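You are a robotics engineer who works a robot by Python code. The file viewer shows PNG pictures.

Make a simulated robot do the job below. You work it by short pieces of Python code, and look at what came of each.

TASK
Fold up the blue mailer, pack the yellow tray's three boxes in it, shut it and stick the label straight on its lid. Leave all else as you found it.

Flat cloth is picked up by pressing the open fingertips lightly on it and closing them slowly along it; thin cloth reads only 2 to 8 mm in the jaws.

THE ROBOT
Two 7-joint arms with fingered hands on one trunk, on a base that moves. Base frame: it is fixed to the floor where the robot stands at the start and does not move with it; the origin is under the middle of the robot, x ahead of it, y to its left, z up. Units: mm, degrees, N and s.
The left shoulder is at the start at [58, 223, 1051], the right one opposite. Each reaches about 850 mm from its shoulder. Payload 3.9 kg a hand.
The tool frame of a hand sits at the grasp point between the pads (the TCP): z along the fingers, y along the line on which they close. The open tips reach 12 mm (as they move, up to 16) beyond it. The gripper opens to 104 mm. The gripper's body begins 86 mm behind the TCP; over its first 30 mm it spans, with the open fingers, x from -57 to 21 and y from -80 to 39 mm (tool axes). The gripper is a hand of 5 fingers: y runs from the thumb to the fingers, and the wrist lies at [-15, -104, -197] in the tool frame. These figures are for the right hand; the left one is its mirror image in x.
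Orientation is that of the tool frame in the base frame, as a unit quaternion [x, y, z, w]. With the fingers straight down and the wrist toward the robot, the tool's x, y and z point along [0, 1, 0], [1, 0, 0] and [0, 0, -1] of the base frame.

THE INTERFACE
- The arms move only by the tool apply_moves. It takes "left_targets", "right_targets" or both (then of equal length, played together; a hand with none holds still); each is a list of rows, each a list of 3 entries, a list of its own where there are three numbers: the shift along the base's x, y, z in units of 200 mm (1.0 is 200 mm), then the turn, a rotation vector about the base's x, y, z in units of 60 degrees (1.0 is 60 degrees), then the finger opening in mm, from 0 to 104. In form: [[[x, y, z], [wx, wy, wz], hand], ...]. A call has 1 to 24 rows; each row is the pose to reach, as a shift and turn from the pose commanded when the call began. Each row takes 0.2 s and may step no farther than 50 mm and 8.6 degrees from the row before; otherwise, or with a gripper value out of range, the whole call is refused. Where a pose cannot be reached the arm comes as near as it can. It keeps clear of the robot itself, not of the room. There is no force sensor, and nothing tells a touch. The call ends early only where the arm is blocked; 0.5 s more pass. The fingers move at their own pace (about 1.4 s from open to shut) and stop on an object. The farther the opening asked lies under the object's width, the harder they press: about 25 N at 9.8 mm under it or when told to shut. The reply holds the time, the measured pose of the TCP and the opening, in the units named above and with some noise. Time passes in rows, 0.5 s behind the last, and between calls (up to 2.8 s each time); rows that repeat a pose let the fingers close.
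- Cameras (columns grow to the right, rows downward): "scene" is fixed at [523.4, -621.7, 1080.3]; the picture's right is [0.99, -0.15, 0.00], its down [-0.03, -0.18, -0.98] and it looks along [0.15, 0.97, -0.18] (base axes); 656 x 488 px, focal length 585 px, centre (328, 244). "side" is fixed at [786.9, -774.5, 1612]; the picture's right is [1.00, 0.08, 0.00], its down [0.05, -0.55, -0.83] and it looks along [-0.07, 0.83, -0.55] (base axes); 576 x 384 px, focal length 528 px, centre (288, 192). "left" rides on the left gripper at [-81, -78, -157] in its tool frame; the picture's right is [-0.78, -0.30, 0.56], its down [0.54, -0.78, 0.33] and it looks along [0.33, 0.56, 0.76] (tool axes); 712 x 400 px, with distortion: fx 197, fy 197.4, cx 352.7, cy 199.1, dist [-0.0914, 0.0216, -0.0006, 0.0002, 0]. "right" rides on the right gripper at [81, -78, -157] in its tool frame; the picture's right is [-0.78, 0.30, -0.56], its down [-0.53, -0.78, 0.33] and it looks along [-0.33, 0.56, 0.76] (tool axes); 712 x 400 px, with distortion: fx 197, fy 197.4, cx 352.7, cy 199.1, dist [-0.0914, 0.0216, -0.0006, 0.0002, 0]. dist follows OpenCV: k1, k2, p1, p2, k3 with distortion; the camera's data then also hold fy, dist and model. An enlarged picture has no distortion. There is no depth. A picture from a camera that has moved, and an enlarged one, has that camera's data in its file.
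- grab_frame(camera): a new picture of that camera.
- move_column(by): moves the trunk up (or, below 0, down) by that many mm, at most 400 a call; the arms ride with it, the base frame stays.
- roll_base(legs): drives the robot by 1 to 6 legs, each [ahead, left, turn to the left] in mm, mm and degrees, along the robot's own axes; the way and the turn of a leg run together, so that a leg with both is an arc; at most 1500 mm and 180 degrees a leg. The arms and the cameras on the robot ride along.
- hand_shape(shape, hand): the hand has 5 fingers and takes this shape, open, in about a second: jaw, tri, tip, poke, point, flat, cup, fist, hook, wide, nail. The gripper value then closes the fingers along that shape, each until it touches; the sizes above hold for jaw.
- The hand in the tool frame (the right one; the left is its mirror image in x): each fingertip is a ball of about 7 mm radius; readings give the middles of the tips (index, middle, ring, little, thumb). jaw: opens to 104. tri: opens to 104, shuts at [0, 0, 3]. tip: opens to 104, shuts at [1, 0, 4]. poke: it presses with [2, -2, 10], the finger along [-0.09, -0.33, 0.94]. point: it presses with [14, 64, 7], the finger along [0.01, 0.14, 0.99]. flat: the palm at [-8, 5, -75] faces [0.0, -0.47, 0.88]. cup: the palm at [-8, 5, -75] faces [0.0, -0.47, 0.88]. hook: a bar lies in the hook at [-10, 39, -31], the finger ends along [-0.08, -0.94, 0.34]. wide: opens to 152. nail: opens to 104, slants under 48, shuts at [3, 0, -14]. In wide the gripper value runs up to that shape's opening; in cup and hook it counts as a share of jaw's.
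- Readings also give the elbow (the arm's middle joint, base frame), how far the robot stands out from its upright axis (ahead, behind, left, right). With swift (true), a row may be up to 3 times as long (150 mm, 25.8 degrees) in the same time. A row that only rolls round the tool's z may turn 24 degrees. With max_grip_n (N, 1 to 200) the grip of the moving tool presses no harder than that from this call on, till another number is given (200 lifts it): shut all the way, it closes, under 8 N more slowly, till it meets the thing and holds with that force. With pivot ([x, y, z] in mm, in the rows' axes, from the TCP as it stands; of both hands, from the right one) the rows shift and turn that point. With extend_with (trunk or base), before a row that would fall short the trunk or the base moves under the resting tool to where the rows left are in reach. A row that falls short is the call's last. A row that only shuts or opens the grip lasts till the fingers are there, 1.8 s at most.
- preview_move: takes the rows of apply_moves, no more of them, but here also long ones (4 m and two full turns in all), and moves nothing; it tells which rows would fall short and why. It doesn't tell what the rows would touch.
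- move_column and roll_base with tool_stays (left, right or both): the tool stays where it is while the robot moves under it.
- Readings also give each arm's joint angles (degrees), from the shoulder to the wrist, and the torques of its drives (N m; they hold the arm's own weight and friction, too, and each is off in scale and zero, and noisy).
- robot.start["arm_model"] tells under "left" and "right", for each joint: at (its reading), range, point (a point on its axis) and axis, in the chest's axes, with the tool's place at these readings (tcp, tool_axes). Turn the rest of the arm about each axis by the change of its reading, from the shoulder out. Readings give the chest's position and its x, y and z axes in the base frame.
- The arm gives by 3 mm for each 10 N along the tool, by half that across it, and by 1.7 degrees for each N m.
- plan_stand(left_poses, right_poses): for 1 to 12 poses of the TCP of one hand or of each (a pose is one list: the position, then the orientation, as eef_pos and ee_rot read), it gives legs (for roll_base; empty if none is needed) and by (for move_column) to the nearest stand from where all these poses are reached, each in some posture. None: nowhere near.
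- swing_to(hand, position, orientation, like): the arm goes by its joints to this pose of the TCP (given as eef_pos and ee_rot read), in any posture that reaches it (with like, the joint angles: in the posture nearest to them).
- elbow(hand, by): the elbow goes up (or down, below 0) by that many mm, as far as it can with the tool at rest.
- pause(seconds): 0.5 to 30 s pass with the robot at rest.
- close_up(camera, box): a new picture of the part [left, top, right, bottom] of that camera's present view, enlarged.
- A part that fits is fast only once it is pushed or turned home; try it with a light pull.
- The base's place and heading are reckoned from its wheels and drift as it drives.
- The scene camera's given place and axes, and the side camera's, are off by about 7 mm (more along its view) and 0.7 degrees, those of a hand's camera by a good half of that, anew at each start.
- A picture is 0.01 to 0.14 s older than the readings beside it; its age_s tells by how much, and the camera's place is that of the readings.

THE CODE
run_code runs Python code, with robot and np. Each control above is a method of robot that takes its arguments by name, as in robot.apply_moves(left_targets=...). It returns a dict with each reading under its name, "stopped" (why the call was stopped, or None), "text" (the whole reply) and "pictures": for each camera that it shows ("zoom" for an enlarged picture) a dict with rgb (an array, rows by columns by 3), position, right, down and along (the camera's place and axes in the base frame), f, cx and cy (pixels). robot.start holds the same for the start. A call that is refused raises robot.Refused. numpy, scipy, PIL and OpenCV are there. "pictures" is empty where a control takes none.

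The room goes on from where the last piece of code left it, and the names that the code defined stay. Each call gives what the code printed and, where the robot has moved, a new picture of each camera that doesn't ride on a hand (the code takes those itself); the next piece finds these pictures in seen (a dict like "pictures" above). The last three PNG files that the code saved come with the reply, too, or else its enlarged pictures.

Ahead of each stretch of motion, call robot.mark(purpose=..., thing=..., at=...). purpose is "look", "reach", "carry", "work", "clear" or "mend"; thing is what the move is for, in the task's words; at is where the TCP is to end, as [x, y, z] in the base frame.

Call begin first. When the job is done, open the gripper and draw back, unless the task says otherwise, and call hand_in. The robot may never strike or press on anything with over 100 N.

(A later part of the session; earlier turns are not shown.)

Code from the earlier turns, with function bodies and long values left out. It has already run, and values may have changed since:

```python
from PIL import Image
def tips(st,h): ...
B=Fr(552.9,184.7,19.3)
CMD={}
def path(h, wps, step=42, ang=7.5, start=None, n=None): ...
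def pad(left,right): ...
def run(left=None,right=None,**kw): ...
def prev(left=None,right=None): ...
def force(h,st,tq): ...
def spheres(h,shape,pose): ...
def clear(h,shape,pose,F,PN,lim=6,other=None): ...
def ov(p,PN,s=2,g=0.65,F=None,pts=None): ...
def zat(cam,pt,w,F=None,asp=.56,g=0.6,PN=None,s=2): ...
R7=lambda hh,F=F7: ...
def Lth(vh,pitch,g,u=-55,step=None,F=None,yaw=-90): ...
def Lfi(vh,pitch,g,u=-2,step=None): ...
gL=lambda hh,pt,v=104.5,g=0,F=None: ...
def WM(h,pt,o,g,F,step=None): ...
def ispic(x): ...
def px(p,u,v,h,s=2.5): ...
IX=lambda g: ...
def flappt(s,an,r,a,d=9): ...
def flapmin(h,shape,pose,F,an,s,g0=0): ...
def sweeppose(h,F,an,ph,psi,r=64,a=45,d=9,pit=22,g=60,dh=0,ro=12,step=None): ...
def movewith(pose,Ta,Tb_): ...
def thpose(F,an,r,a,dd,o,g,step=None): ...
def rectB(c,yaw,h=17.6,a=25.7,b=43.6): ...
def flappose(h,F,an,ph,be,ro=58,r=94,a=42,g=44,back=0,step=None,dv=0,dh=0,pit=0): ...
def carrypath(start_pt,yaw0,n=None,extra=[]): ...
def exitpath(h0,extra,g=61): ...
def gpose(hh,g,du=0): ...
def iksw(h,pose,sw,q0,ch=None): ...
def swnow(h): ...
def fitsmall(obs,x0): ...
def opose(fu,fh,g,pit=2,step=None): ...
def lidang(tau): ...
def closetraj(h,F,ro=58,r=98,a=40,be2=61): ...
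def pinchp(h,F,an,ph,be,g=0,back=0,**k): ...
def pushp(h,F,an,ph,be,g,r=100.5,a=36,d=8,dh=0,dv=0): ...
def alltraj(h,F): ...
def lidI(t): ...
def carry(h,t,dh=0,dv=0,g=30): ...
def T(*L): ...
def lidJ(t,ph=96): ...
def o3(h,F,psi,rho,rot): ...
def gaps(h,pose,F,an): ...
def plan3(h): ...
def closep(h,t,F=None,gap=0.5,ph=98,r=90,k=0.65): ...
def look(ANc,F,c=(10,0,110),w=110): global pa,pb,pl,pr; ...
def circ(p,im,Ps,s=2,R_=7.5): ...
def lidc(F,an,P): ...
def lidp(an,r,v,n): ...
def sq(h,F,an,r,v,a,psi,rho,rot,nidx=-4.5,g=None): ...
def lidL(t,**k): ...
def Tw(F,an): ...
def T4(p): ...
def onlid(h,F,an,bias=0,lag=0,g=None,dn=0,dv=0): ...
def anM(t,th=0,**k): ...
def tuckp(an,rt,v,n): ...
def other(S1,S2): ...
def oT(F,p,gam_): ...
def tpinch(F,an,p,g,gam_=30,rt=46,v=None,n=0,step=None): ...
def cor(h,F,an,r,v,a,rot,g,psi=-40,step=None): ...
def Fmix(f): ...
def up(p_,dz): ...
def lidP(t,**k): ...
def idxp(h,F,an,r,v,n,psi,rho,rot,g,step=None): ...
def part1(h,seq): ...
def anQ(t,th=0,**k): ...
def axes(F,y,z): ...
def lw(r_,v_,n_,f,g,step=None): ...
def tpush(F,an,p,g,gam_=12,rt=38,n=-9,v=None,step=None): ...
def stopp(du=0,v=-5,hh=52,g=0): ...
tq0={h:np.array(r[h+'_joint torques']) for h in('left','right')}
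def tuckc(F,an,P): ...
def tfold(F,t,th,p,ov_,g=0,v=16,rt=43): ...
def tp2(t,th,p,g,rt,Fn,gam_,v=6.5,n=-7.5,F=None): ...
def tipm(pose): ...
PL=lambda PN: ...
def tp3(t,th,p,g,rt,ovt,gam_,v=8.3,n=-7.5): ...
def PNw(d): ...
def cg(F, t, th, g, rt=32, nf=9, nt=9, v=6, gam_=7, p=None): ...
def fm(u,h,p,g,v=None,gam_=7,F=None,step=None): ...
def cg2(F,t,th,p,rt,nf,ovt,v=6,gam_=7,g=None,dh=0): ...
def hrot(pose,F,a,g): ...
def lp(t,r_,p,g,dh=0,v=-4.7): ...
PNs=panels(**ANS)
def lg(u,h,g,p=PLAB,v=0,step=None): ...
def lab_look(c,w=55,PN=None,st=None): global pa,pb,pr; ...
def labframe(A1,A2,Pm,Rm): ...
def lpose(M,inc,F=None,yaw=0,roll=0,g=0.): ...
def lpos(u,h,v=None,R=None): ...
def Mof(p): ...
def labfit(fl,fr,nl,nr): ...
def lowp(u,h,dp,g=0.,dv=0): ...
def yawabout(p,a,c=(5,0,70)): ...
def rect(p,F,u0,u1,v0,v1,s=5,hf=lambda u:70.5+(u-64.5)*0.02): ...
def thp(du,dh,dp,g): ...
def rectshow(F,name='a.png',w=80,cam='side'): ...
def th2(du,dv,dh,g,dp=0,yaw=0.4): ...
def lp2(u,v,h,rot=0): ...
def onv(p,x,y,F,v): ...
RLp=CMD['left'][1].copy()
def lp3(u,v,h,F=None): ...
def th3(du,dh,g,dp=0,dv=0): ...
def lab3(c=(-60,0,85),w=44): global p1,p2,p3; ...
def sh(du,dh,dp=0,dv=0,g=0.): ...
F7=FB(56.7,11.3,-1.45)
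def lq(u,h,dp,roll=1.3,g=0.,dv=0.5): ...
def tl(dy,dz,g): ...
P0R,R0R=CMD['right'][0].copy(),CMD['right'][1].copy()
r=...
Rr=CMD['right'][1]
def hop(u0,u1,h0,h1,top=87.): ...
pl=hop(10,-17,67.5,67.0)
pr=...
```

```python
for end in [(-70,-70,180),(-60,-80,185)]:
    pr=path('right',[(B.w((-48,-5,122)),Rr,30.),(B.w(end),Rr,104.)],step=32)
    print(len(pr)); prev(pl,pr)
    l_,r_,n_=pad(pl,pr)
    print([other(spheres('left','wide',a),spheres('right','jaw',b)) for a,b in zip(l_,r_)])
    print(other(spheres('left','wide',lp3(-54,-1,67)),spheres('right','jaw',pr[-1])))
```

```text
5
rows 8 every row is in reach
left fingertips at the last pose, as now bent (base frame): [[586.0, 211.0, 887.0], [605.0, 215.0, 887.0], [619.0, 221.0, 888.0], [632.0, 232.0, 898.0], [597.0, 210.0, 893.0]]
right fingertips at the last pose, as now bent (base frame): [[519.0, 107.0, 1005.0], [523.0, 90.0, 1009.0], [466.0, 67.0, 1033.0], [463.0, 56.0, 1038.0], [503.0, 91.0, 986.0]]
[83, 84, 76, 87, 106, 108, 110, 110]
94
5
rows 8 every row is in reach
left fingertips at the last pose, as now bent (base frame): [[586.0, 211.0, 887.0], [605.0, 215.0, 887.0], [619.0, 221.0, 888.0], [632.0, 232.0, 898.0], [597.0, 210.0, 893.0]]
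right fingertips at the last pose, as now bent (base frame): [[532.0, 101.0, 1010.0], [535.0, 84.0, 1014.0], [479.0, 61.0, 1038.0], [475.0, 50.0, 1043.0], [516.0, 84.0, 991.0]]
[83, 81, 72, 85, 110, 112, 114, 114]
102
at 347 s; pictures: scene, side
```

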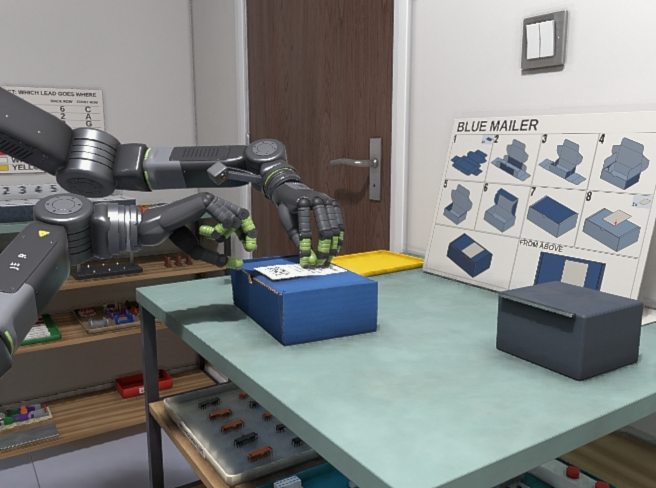

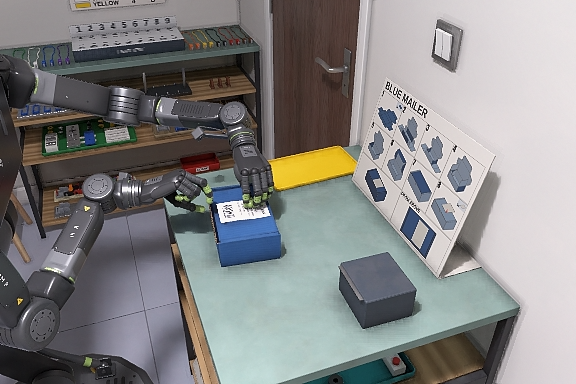

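```python
robot.mark(purpose='work',thing='label',at=[float(x) for x in pl[-1][0]])
r=run(pl,pr)
print(np.round(F7.l(tips(r,'left')),1)); print(force('left',r,tq0['left']))
lab3(c=(-10,0,75),w=60)
```

```text
rows 8
left tcp [47.8 13.6 78.7] err [2.  0.3 9.6] rot [-1.  -0.9  0.3] grip 0.0 q [57, 27, -58, 72, 111, -58, -62] elb [-201.  355.  208.]
right tcp [-61.4 -82.2 183.6] err [-1.4 -2.2 -1.4] rot [-0.2 -0.4  0.1] grip 97.5 q [10, 10, -51, 134, -59, -76, 36] elb [-402. -271.   50.]
[[-16.6   2.5  77.5]
 [  2.1  -1.8  76.1]
 [ 18.5   1.1  78.4]
 [ 33.2   8.1  88.3]
 [ -7.   -2.5  82.5]]
[ 0.2 -0.1 15.5]
at 351 s; pictures: scene, side, a.png, b.png, c.png
```

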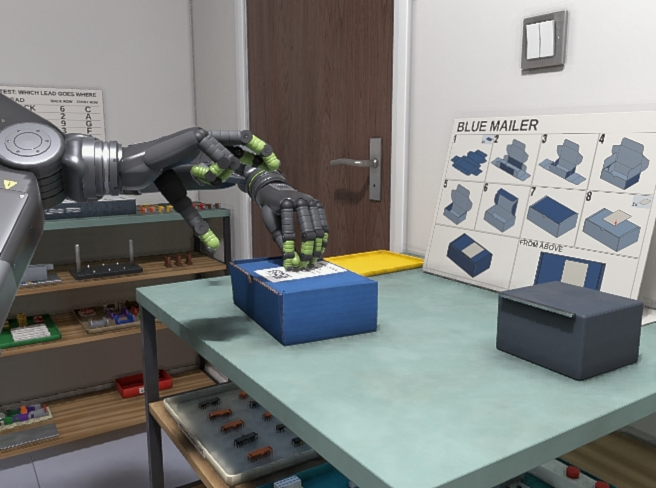

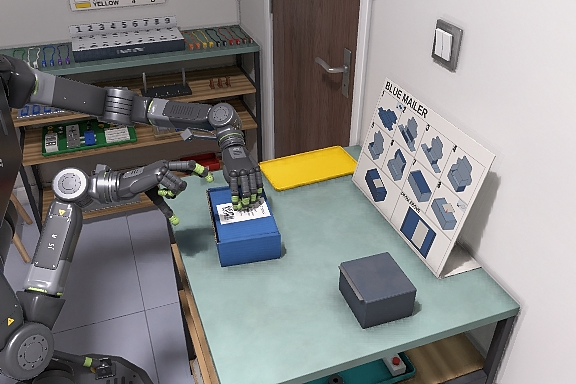

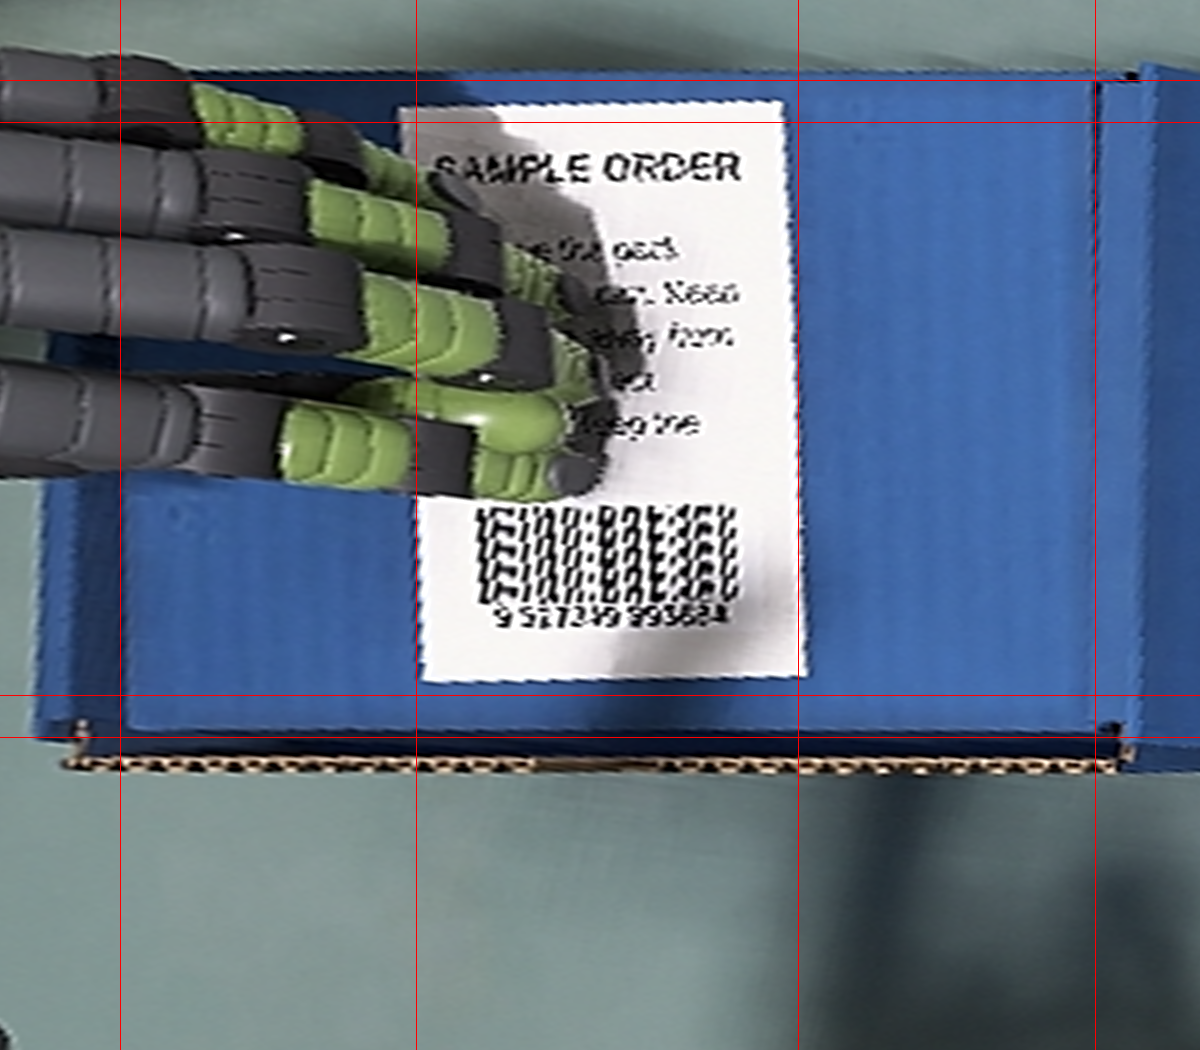

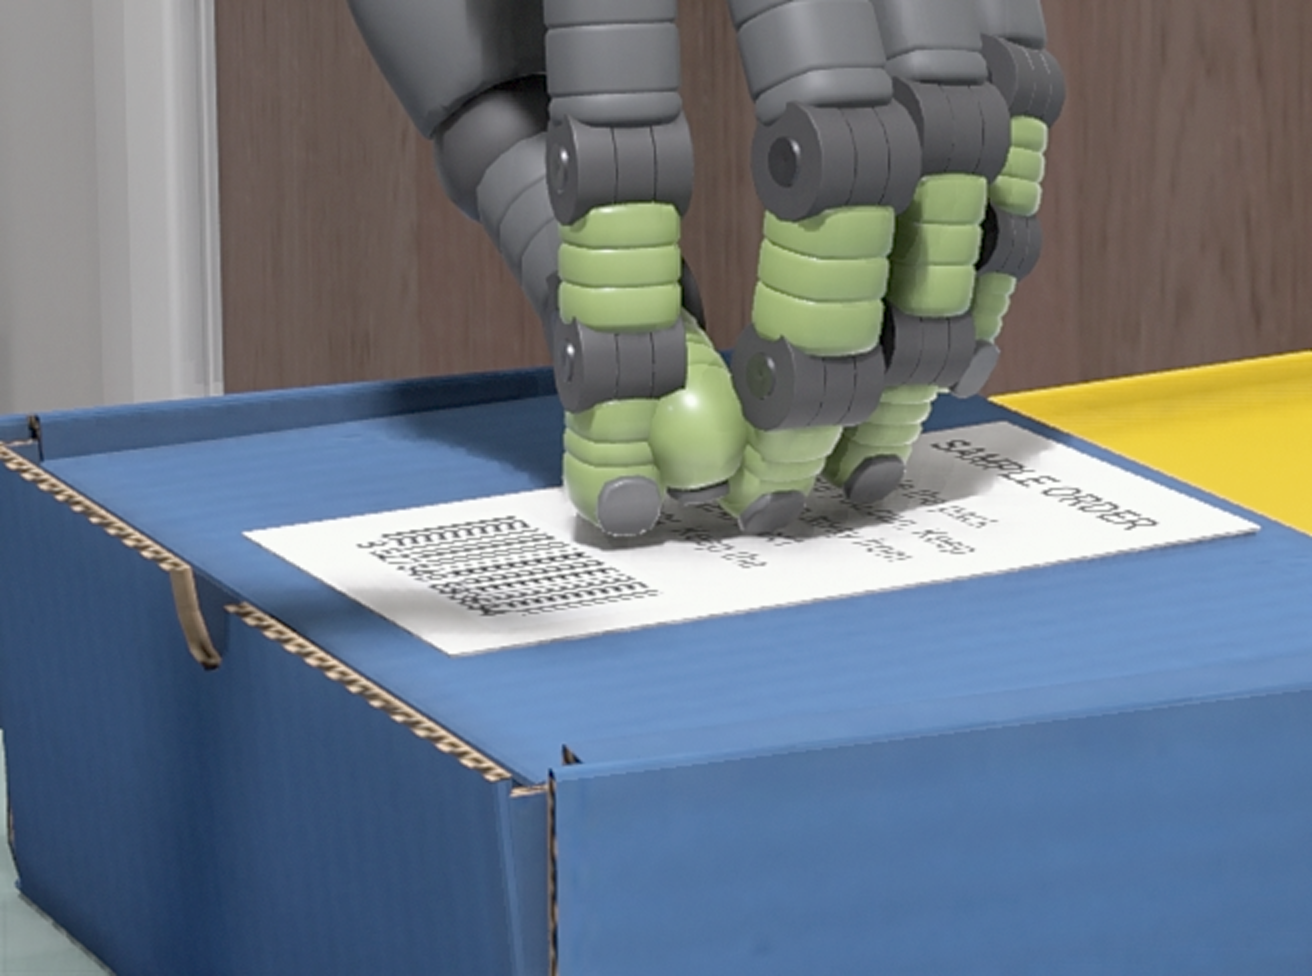

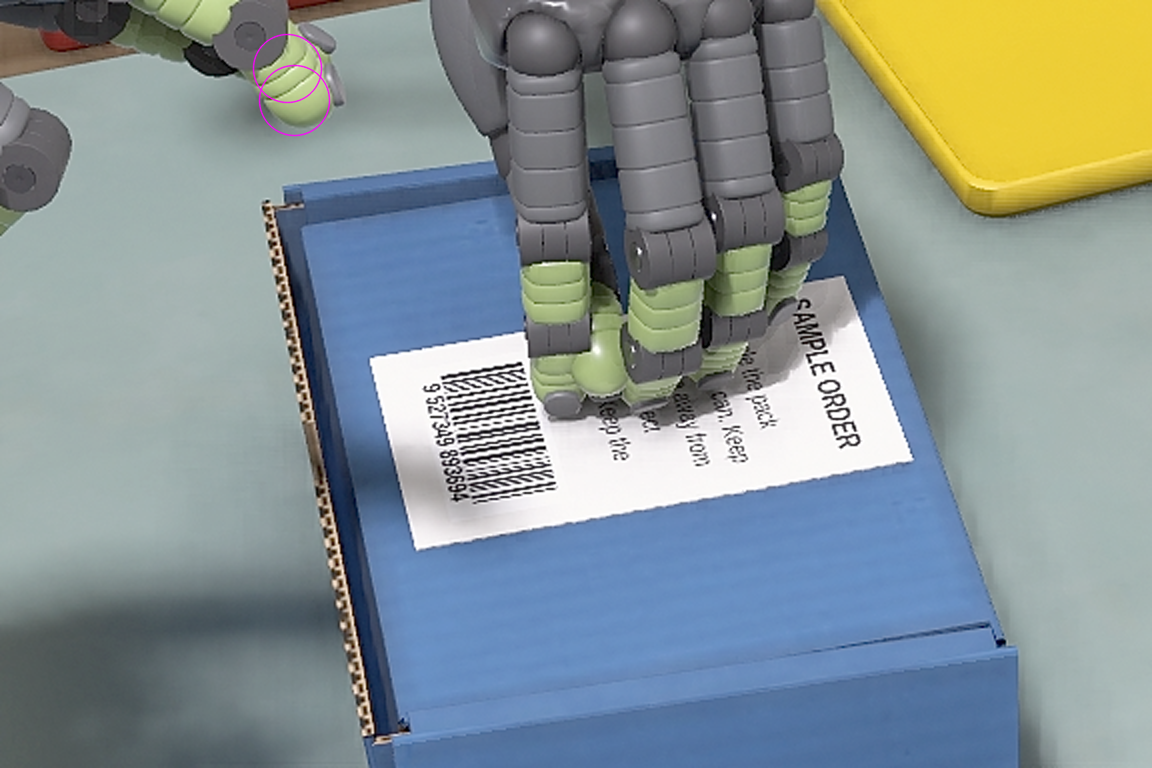

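```python
pl=hop(-17,-54,67.0,67.5,top=86.)
print(clear('left','wide',pl[-1],F7,PNs,6) if False else '')
prev(pl,None)
robot.mark(purpose='work',thing='label',at=[float(x) for x in pl[-1][0]])
r=run(pl,None)
print(np.round(F7.l(tips(r,'left')),1)); print(force('left',r,tq0['left']))
lab3(c=(-10,0,75),w=60)
```

```text
rows 8 every row is in reach
left fingertips at the last pose, as now bent (base frame): [[550.0, 200.0, 887.0], [569.0, 202.0, 887.0], [583.0, 210.0, 889.0], [597.0, 221.0, 898.0], [561.0, 197.0, 894.0]]
rows 8
left tcp [ 8.7 13.7 77.7] err [-0.1 -0.5  8.1] rot [-0.7 -0.6  0.1] grip 0.0 q [54, 32, -59, 82, 110, -54, -57] elb [-220.  382.  208.]
[[-55.    0.6  76.4]
 [-37.   -2.7  75.1]
 [-20.6   0.1  77.3]
 [ -5.7   7.   87.1]
 [-46.4  -4.   82.6]]
[-1.8 -0.1 15.6]
at 357 s; pictures: scene, side, a.png, b.png, c.png
```

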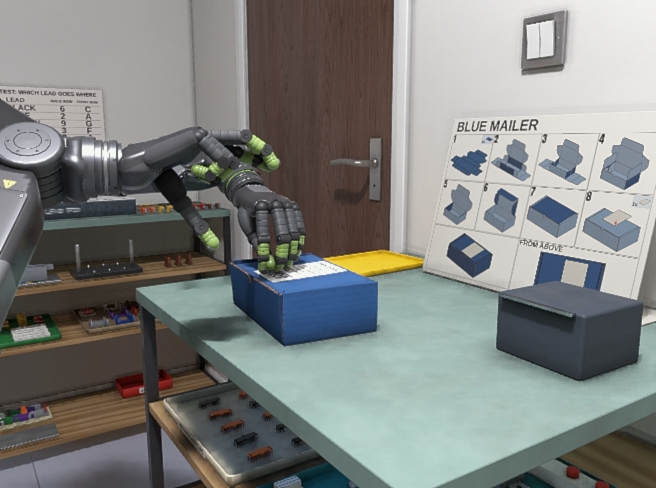

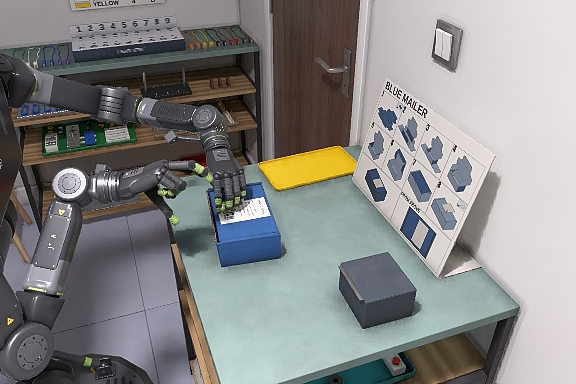

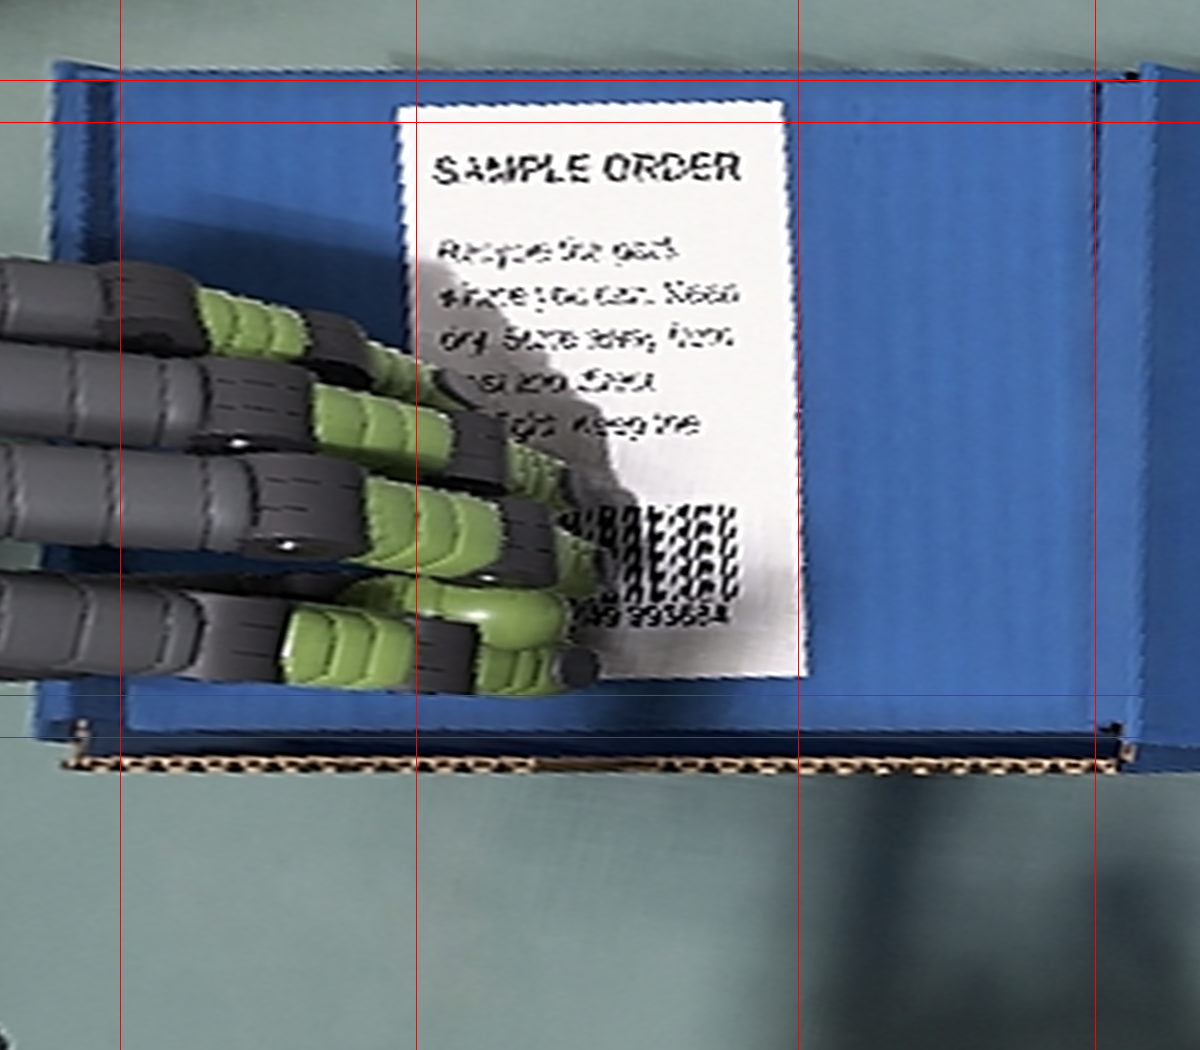

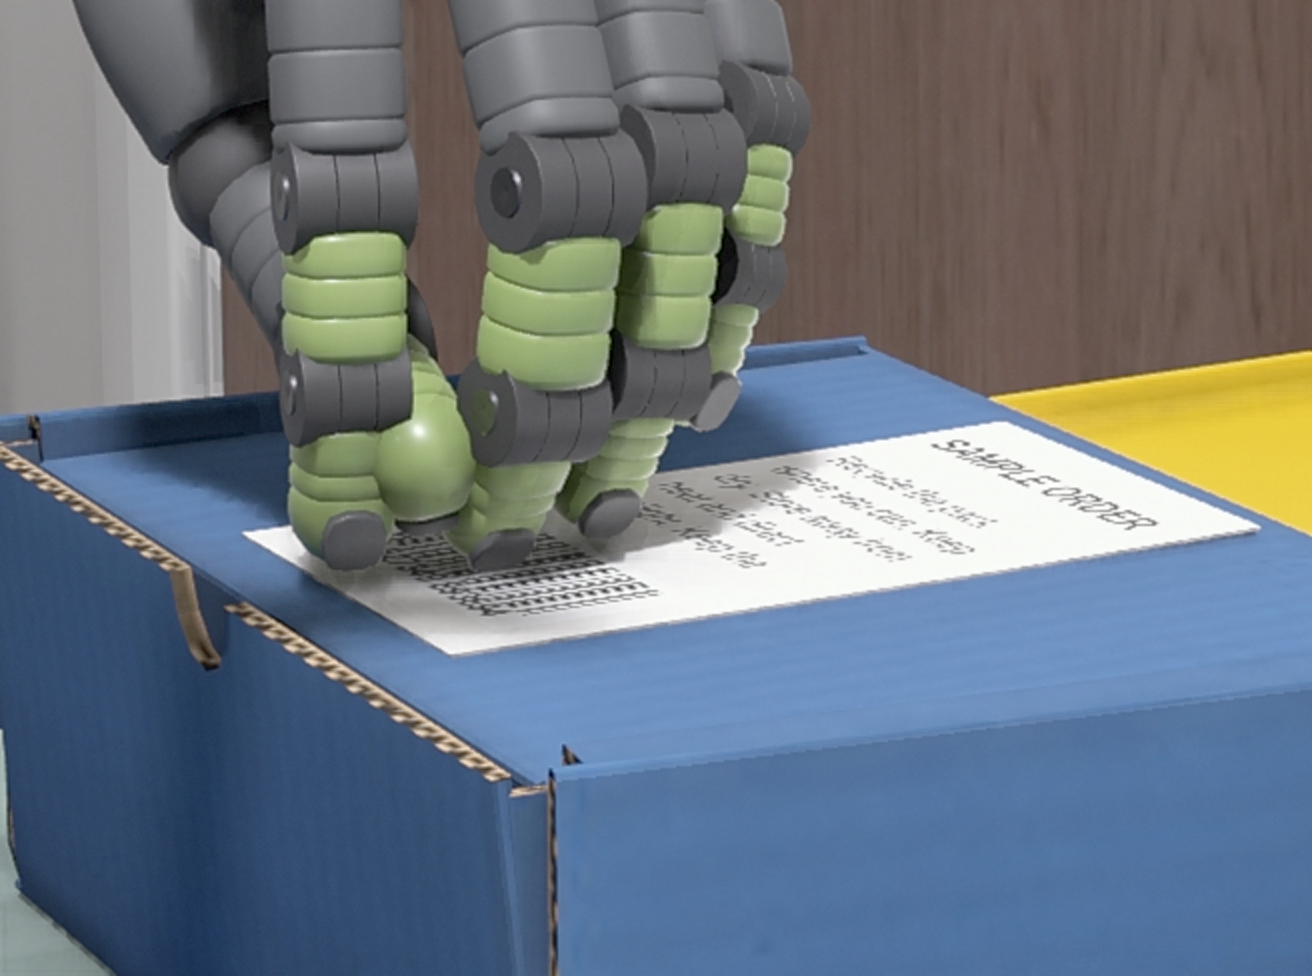

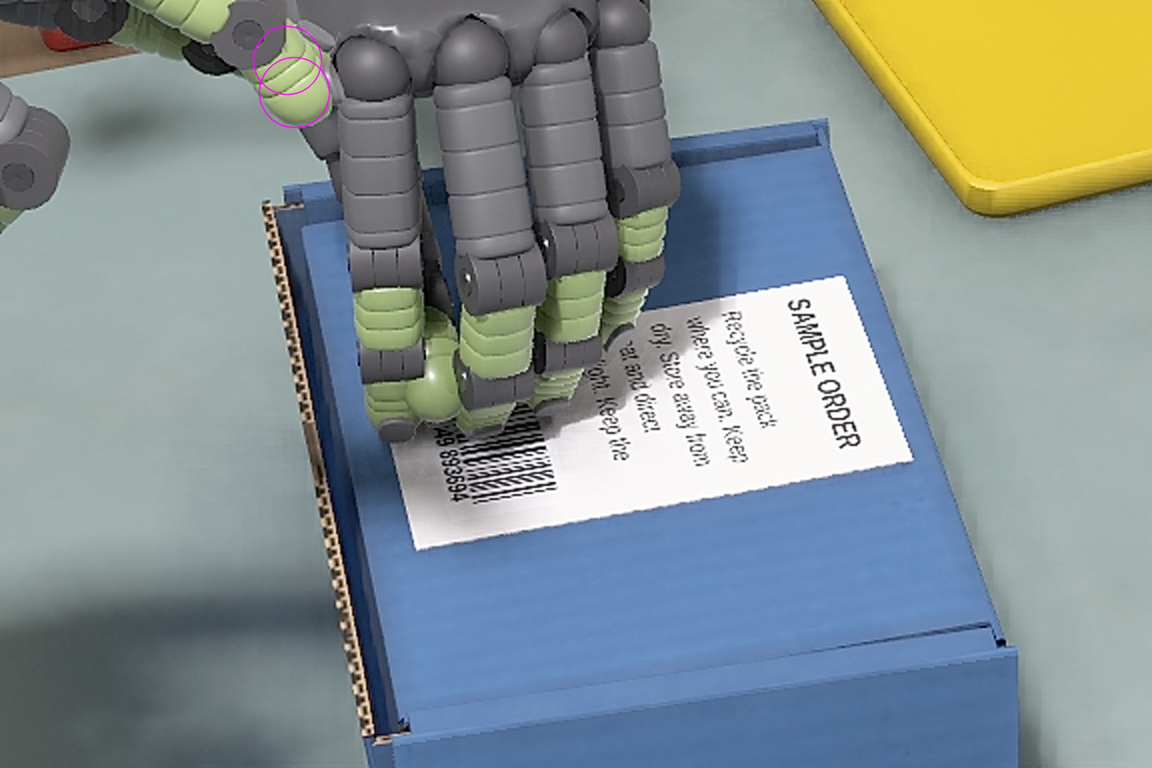

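```python
P1=CMD['left'][0]; print(B.l(P1))
for end in [(-20,130,200),(0,150,200)]:
    pl=path('left',[(P1+np.array([0,0,20.]),RLp,0.,20),(P1+B.R@np.array([-3,15,62.]),RLp,25.),(B.w(end),RLp,104.)],step=38)
    print(len(pl),[np.round(B.l(p[0])).tolist()+[round(p[2])] for p in pl]); prev(pl,None)
    print([other(spheres('left','wide',a),spheres('right','jaw',(CMD['right'][0],CMD['right'][1],104.))) for a in pl])
```

```text
[ 8.8 14.2 69.6]
6 [[9.0, 14.0, 89.0, 0], [7.0, 25.0, 124.0, 20], [3.0, 42.0, 150.0, 41], [-3.0, 66.0, 172.0, 62], [-11.0, 95.0, 189.0, 83], [-20.0, 130.0, 200.0, 104]]
rows 6 every row is in reach
left fingertips at the last pose, as now bent (base frame): [[485.0, 299.0, 1018.0], [504.0, 302.0, 1018.0], [518.0, 310.0, 1019.0], [532.0, 320.0, 1029.0], [495.0, 297.0, 1024.0]]
[92, 79, 77, 86, 101, 123]
6 [[9.0, 14.0, 89.0, 0], [6.0, 25.0, 124.0, 20], [4.0, 44.0, 150.0, 41], [3.0, 72.0, 173.0, 62], [1.0, 107.0, 190.0, 83], [-0.0, 150.0, 200.0, 104]]
rows 6 every row is in reach
left fingertips at the last pose, as now bent (base frame): [[498.0, 324.0, 1018.0], [516.0, 327.0, 1018.0], [530.0, 335.0, 1019.0], [544.0, 346.0, 1029.0], [508.0, 323.0, 1024.0]]
[92, 78, 79, 93, 115, 148]
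at 359 s; pictures: scene, side
```

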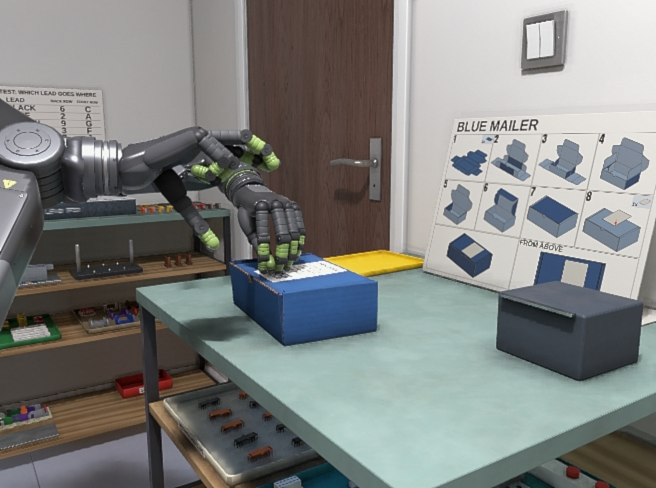

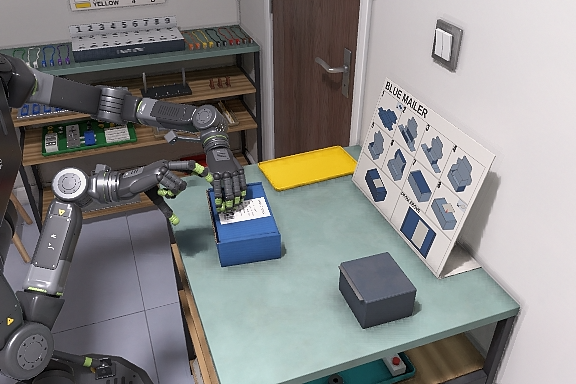

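```python
pl=path('left',[(P1+np.array([0,0,20.]),RLp,0.,20),(P1+B.R@np.array([-3,15,62.]),RLp,12.),(B.w((-10,150,200)),RLp,104.)],step=38)
robot.mark(purpose='clear',thing='label',at=[float(x) for x in pl[-1][0]])
r=run(pl,None)
p2=rectshow(F7,w=85)
p1,_=zat('scene',(0,0,50),80,F=F7); Image.fromarray(ov(p1,{},s=2,F=F7)).save('b.png')
p3,_=zat('side',(0,0,50),70,F=F7); Image.fromarray(ov(p3,{},s=2,F=F7)).save('c.png')
```

```text
rows 7
left tcp [-10.2 150.7 201.8] err [-0.2  0.7  1.8] rot [-0.3  0.  -0.1] grip 52.4 q [60, 51, -50, 92, 122, -69, -53] elb [-261.  463.  270.]
at 364 s; pictures: scene, side, a.png, b.png, c.png
```

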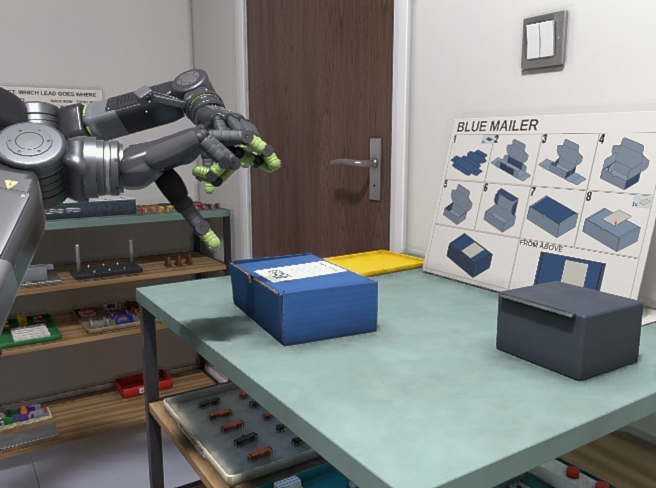

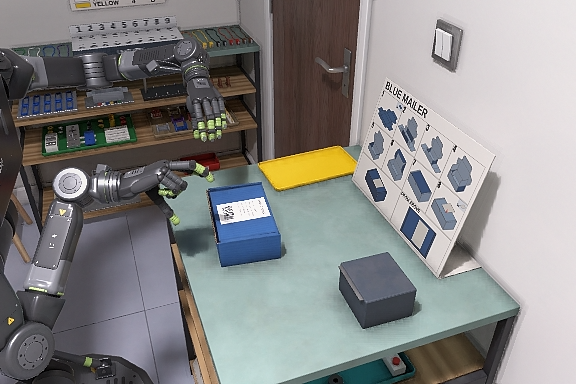

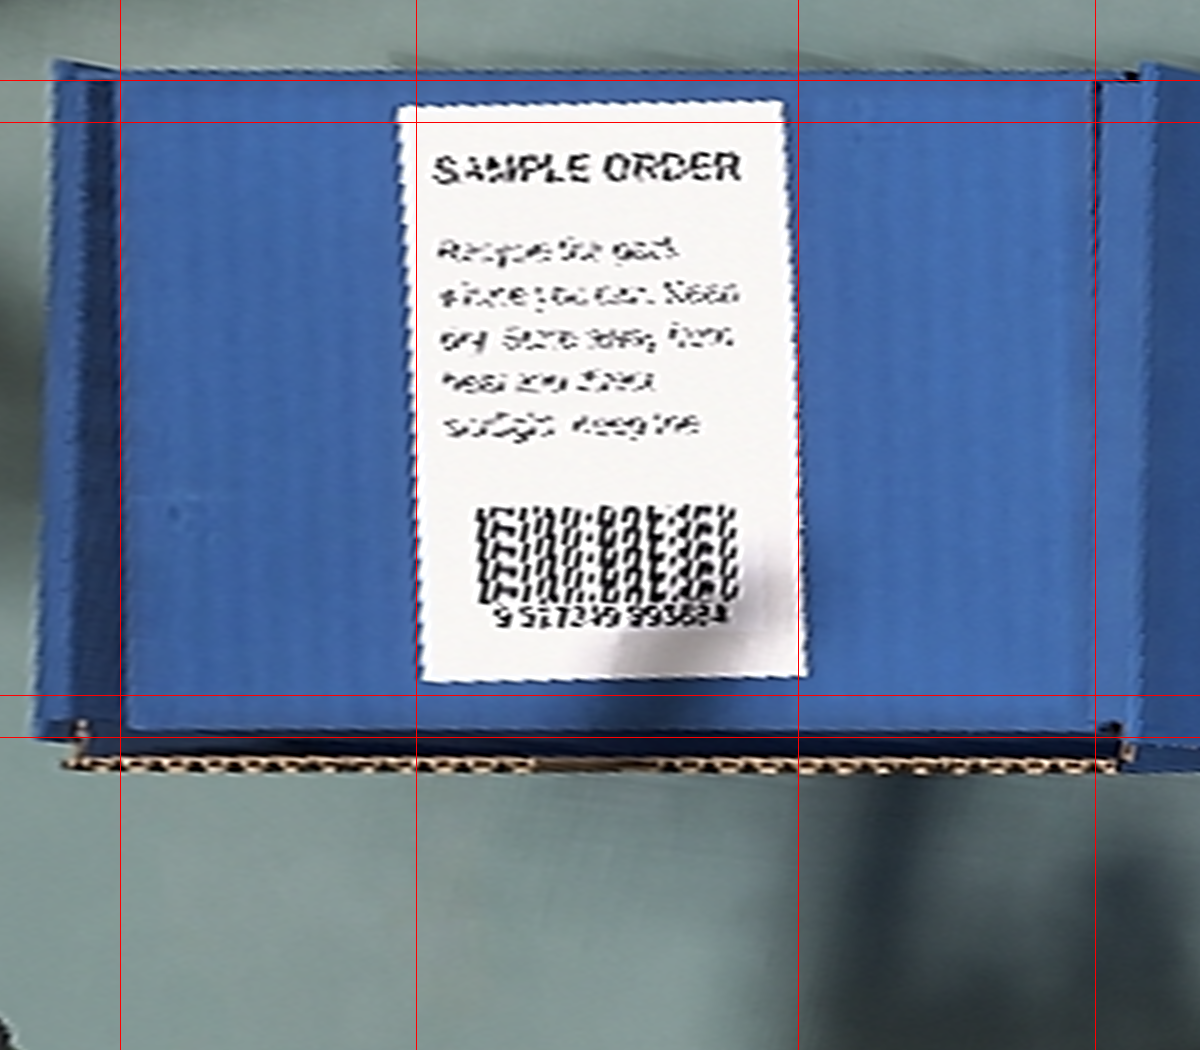

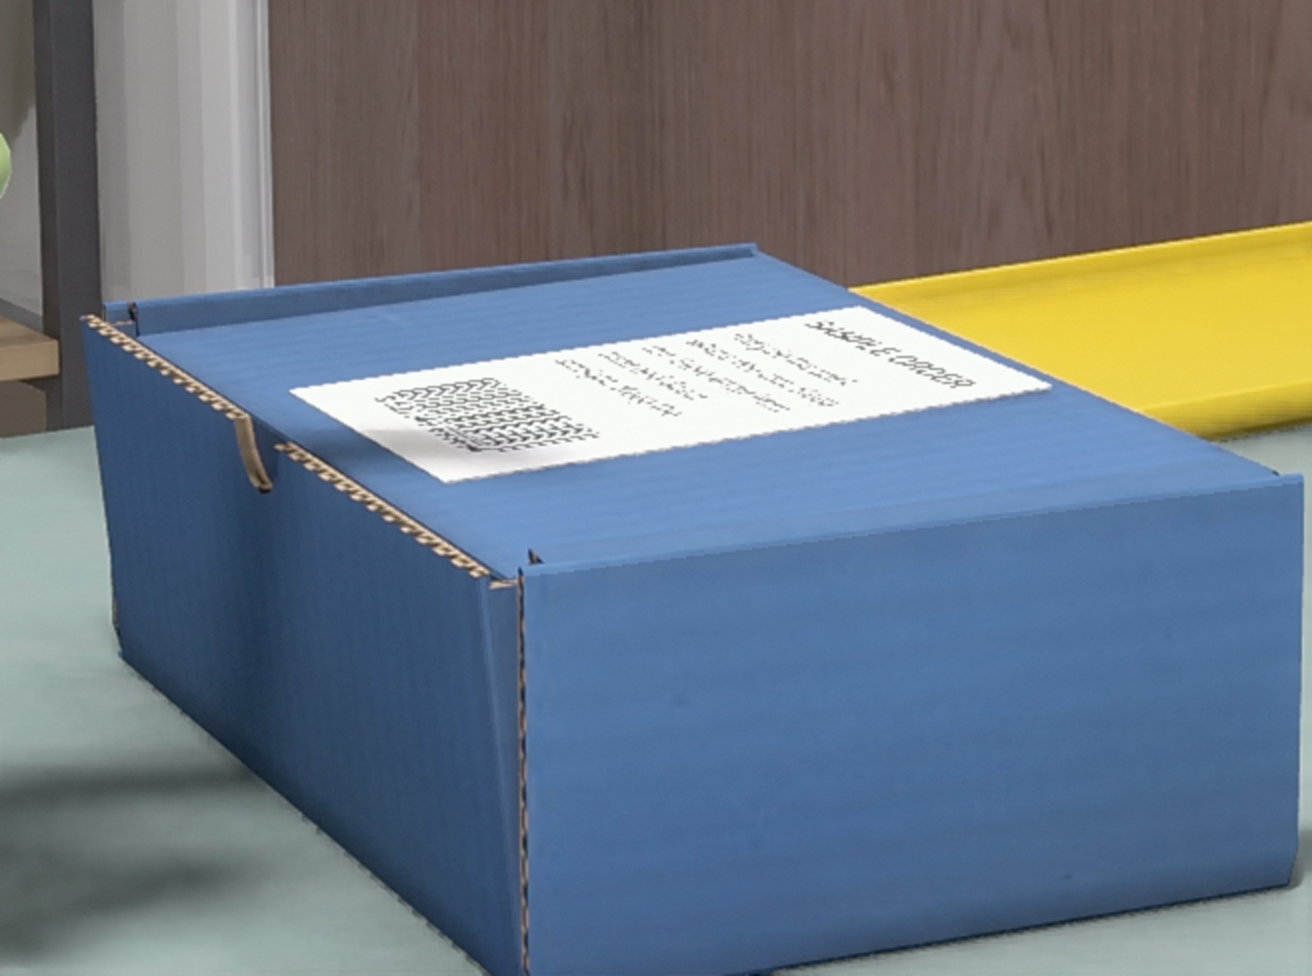

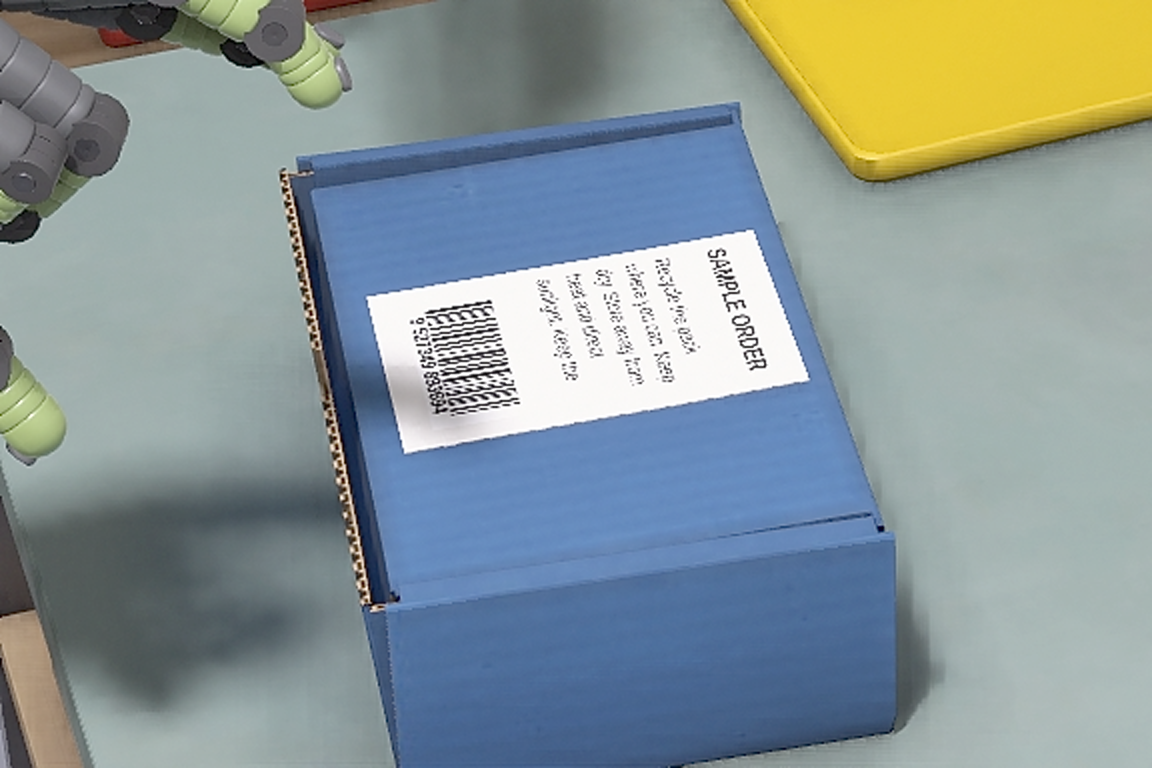

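```python
g1=robot.grab_frame(camera='side'); g2=robot.grab_frame(camera='scene')
s0=robot.start['pictures']
a=np.hstack([s0['side']['rgb'],g1['pictures']['side']['rgb']]); b=np.hstack([s0['scene']['rgb'],g2['pictures']['scene']['rgb']])
Wd=max(a.shape[1],b.shape[1]); im=np.zeros((a.shape[0]+b.shape[0],Wd,3),np.uint8); im[:a.shape[0],:a.shape[1]]=a; im[a.shape[0]:,:b.shape[1]]=b
Image.fromarray(im).save('a.png')
z=robot.close_up(camera='side',box=[350,70,500,290]); Image.fromarray(z['pictures']['zoom']['rgb']).save('b.png')
gl=robot.grab_frame(camera='left'); gr=robot.grab_frame(camera='right')
Image.fromarray(np.vstack([gl['pictures']['left']['rgb'],gr['pictures']['right']['rgb']])).resize((1068,1200)).save('c.png')
print(gr['text'][:1500])
```

```text
taken
at 368 s; pictures: a.png, b.png, c.png
```

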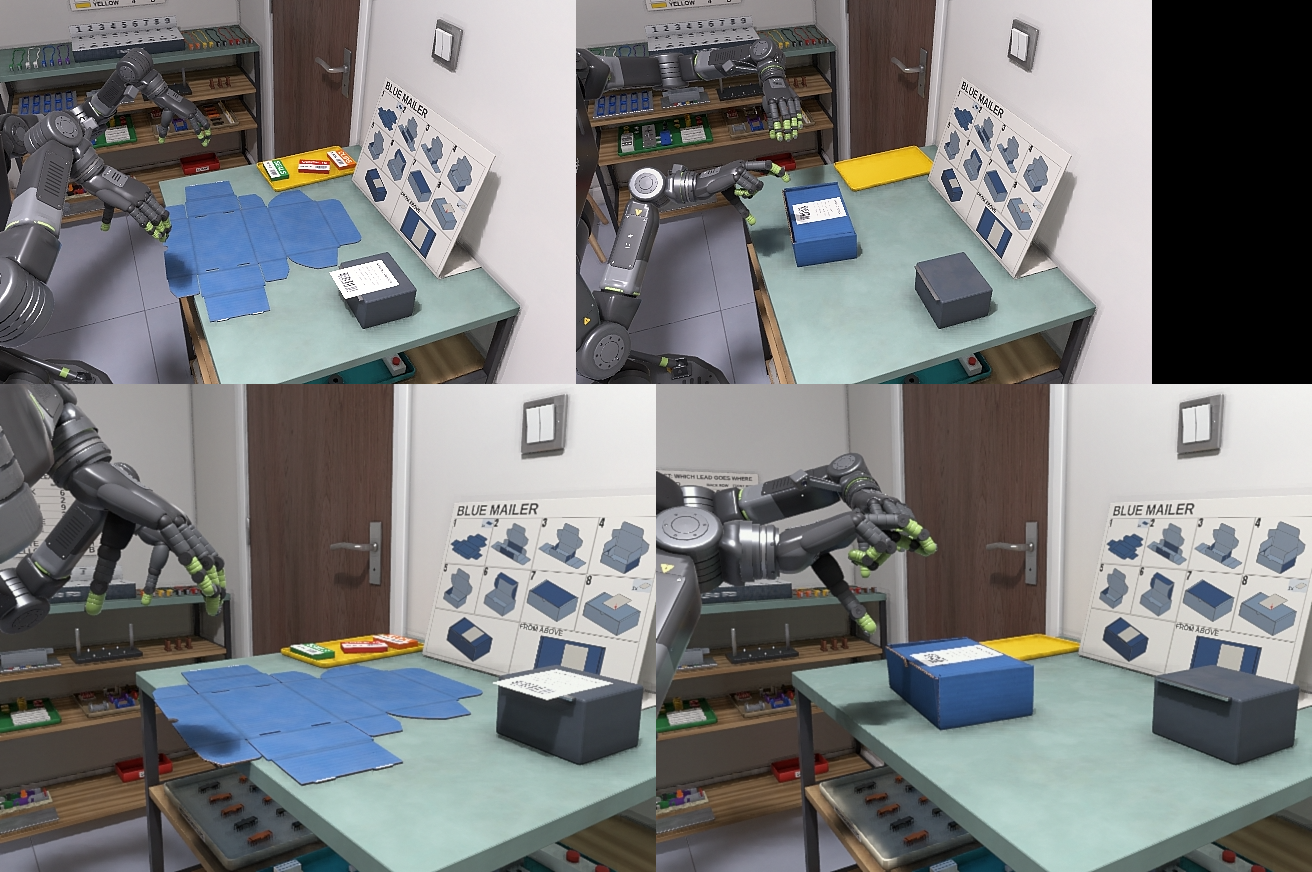

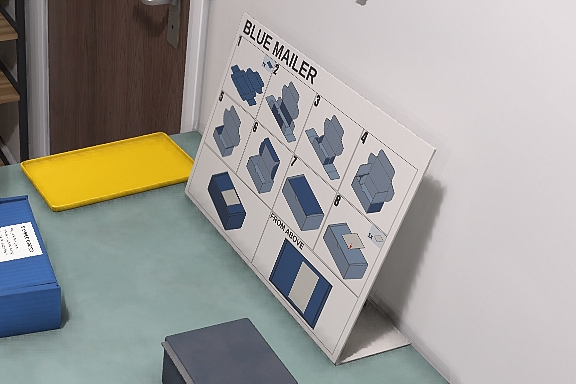

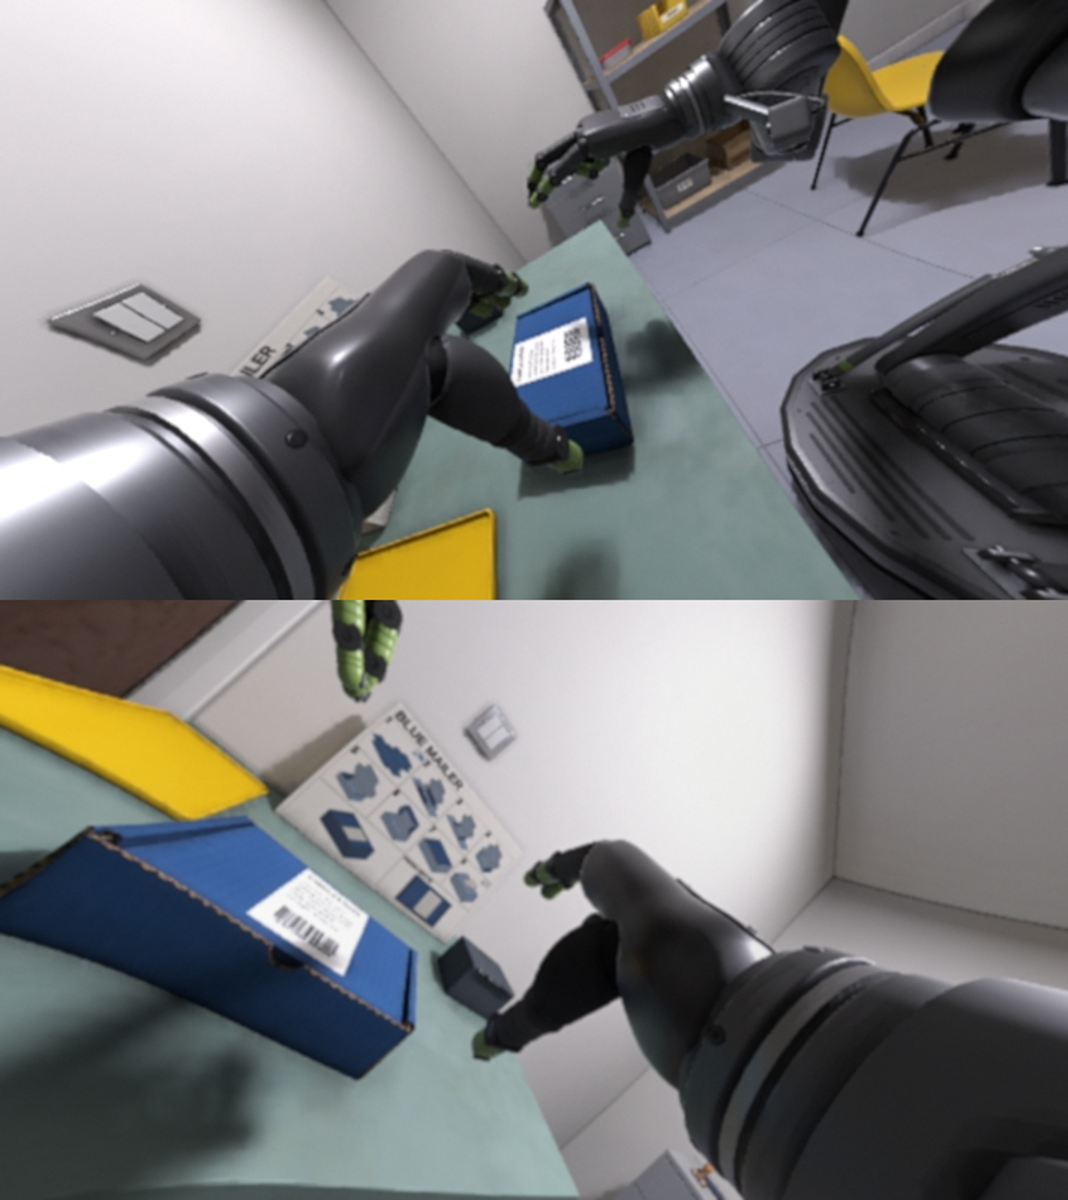

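Request:
hand_in()

```text
Handed in.
```

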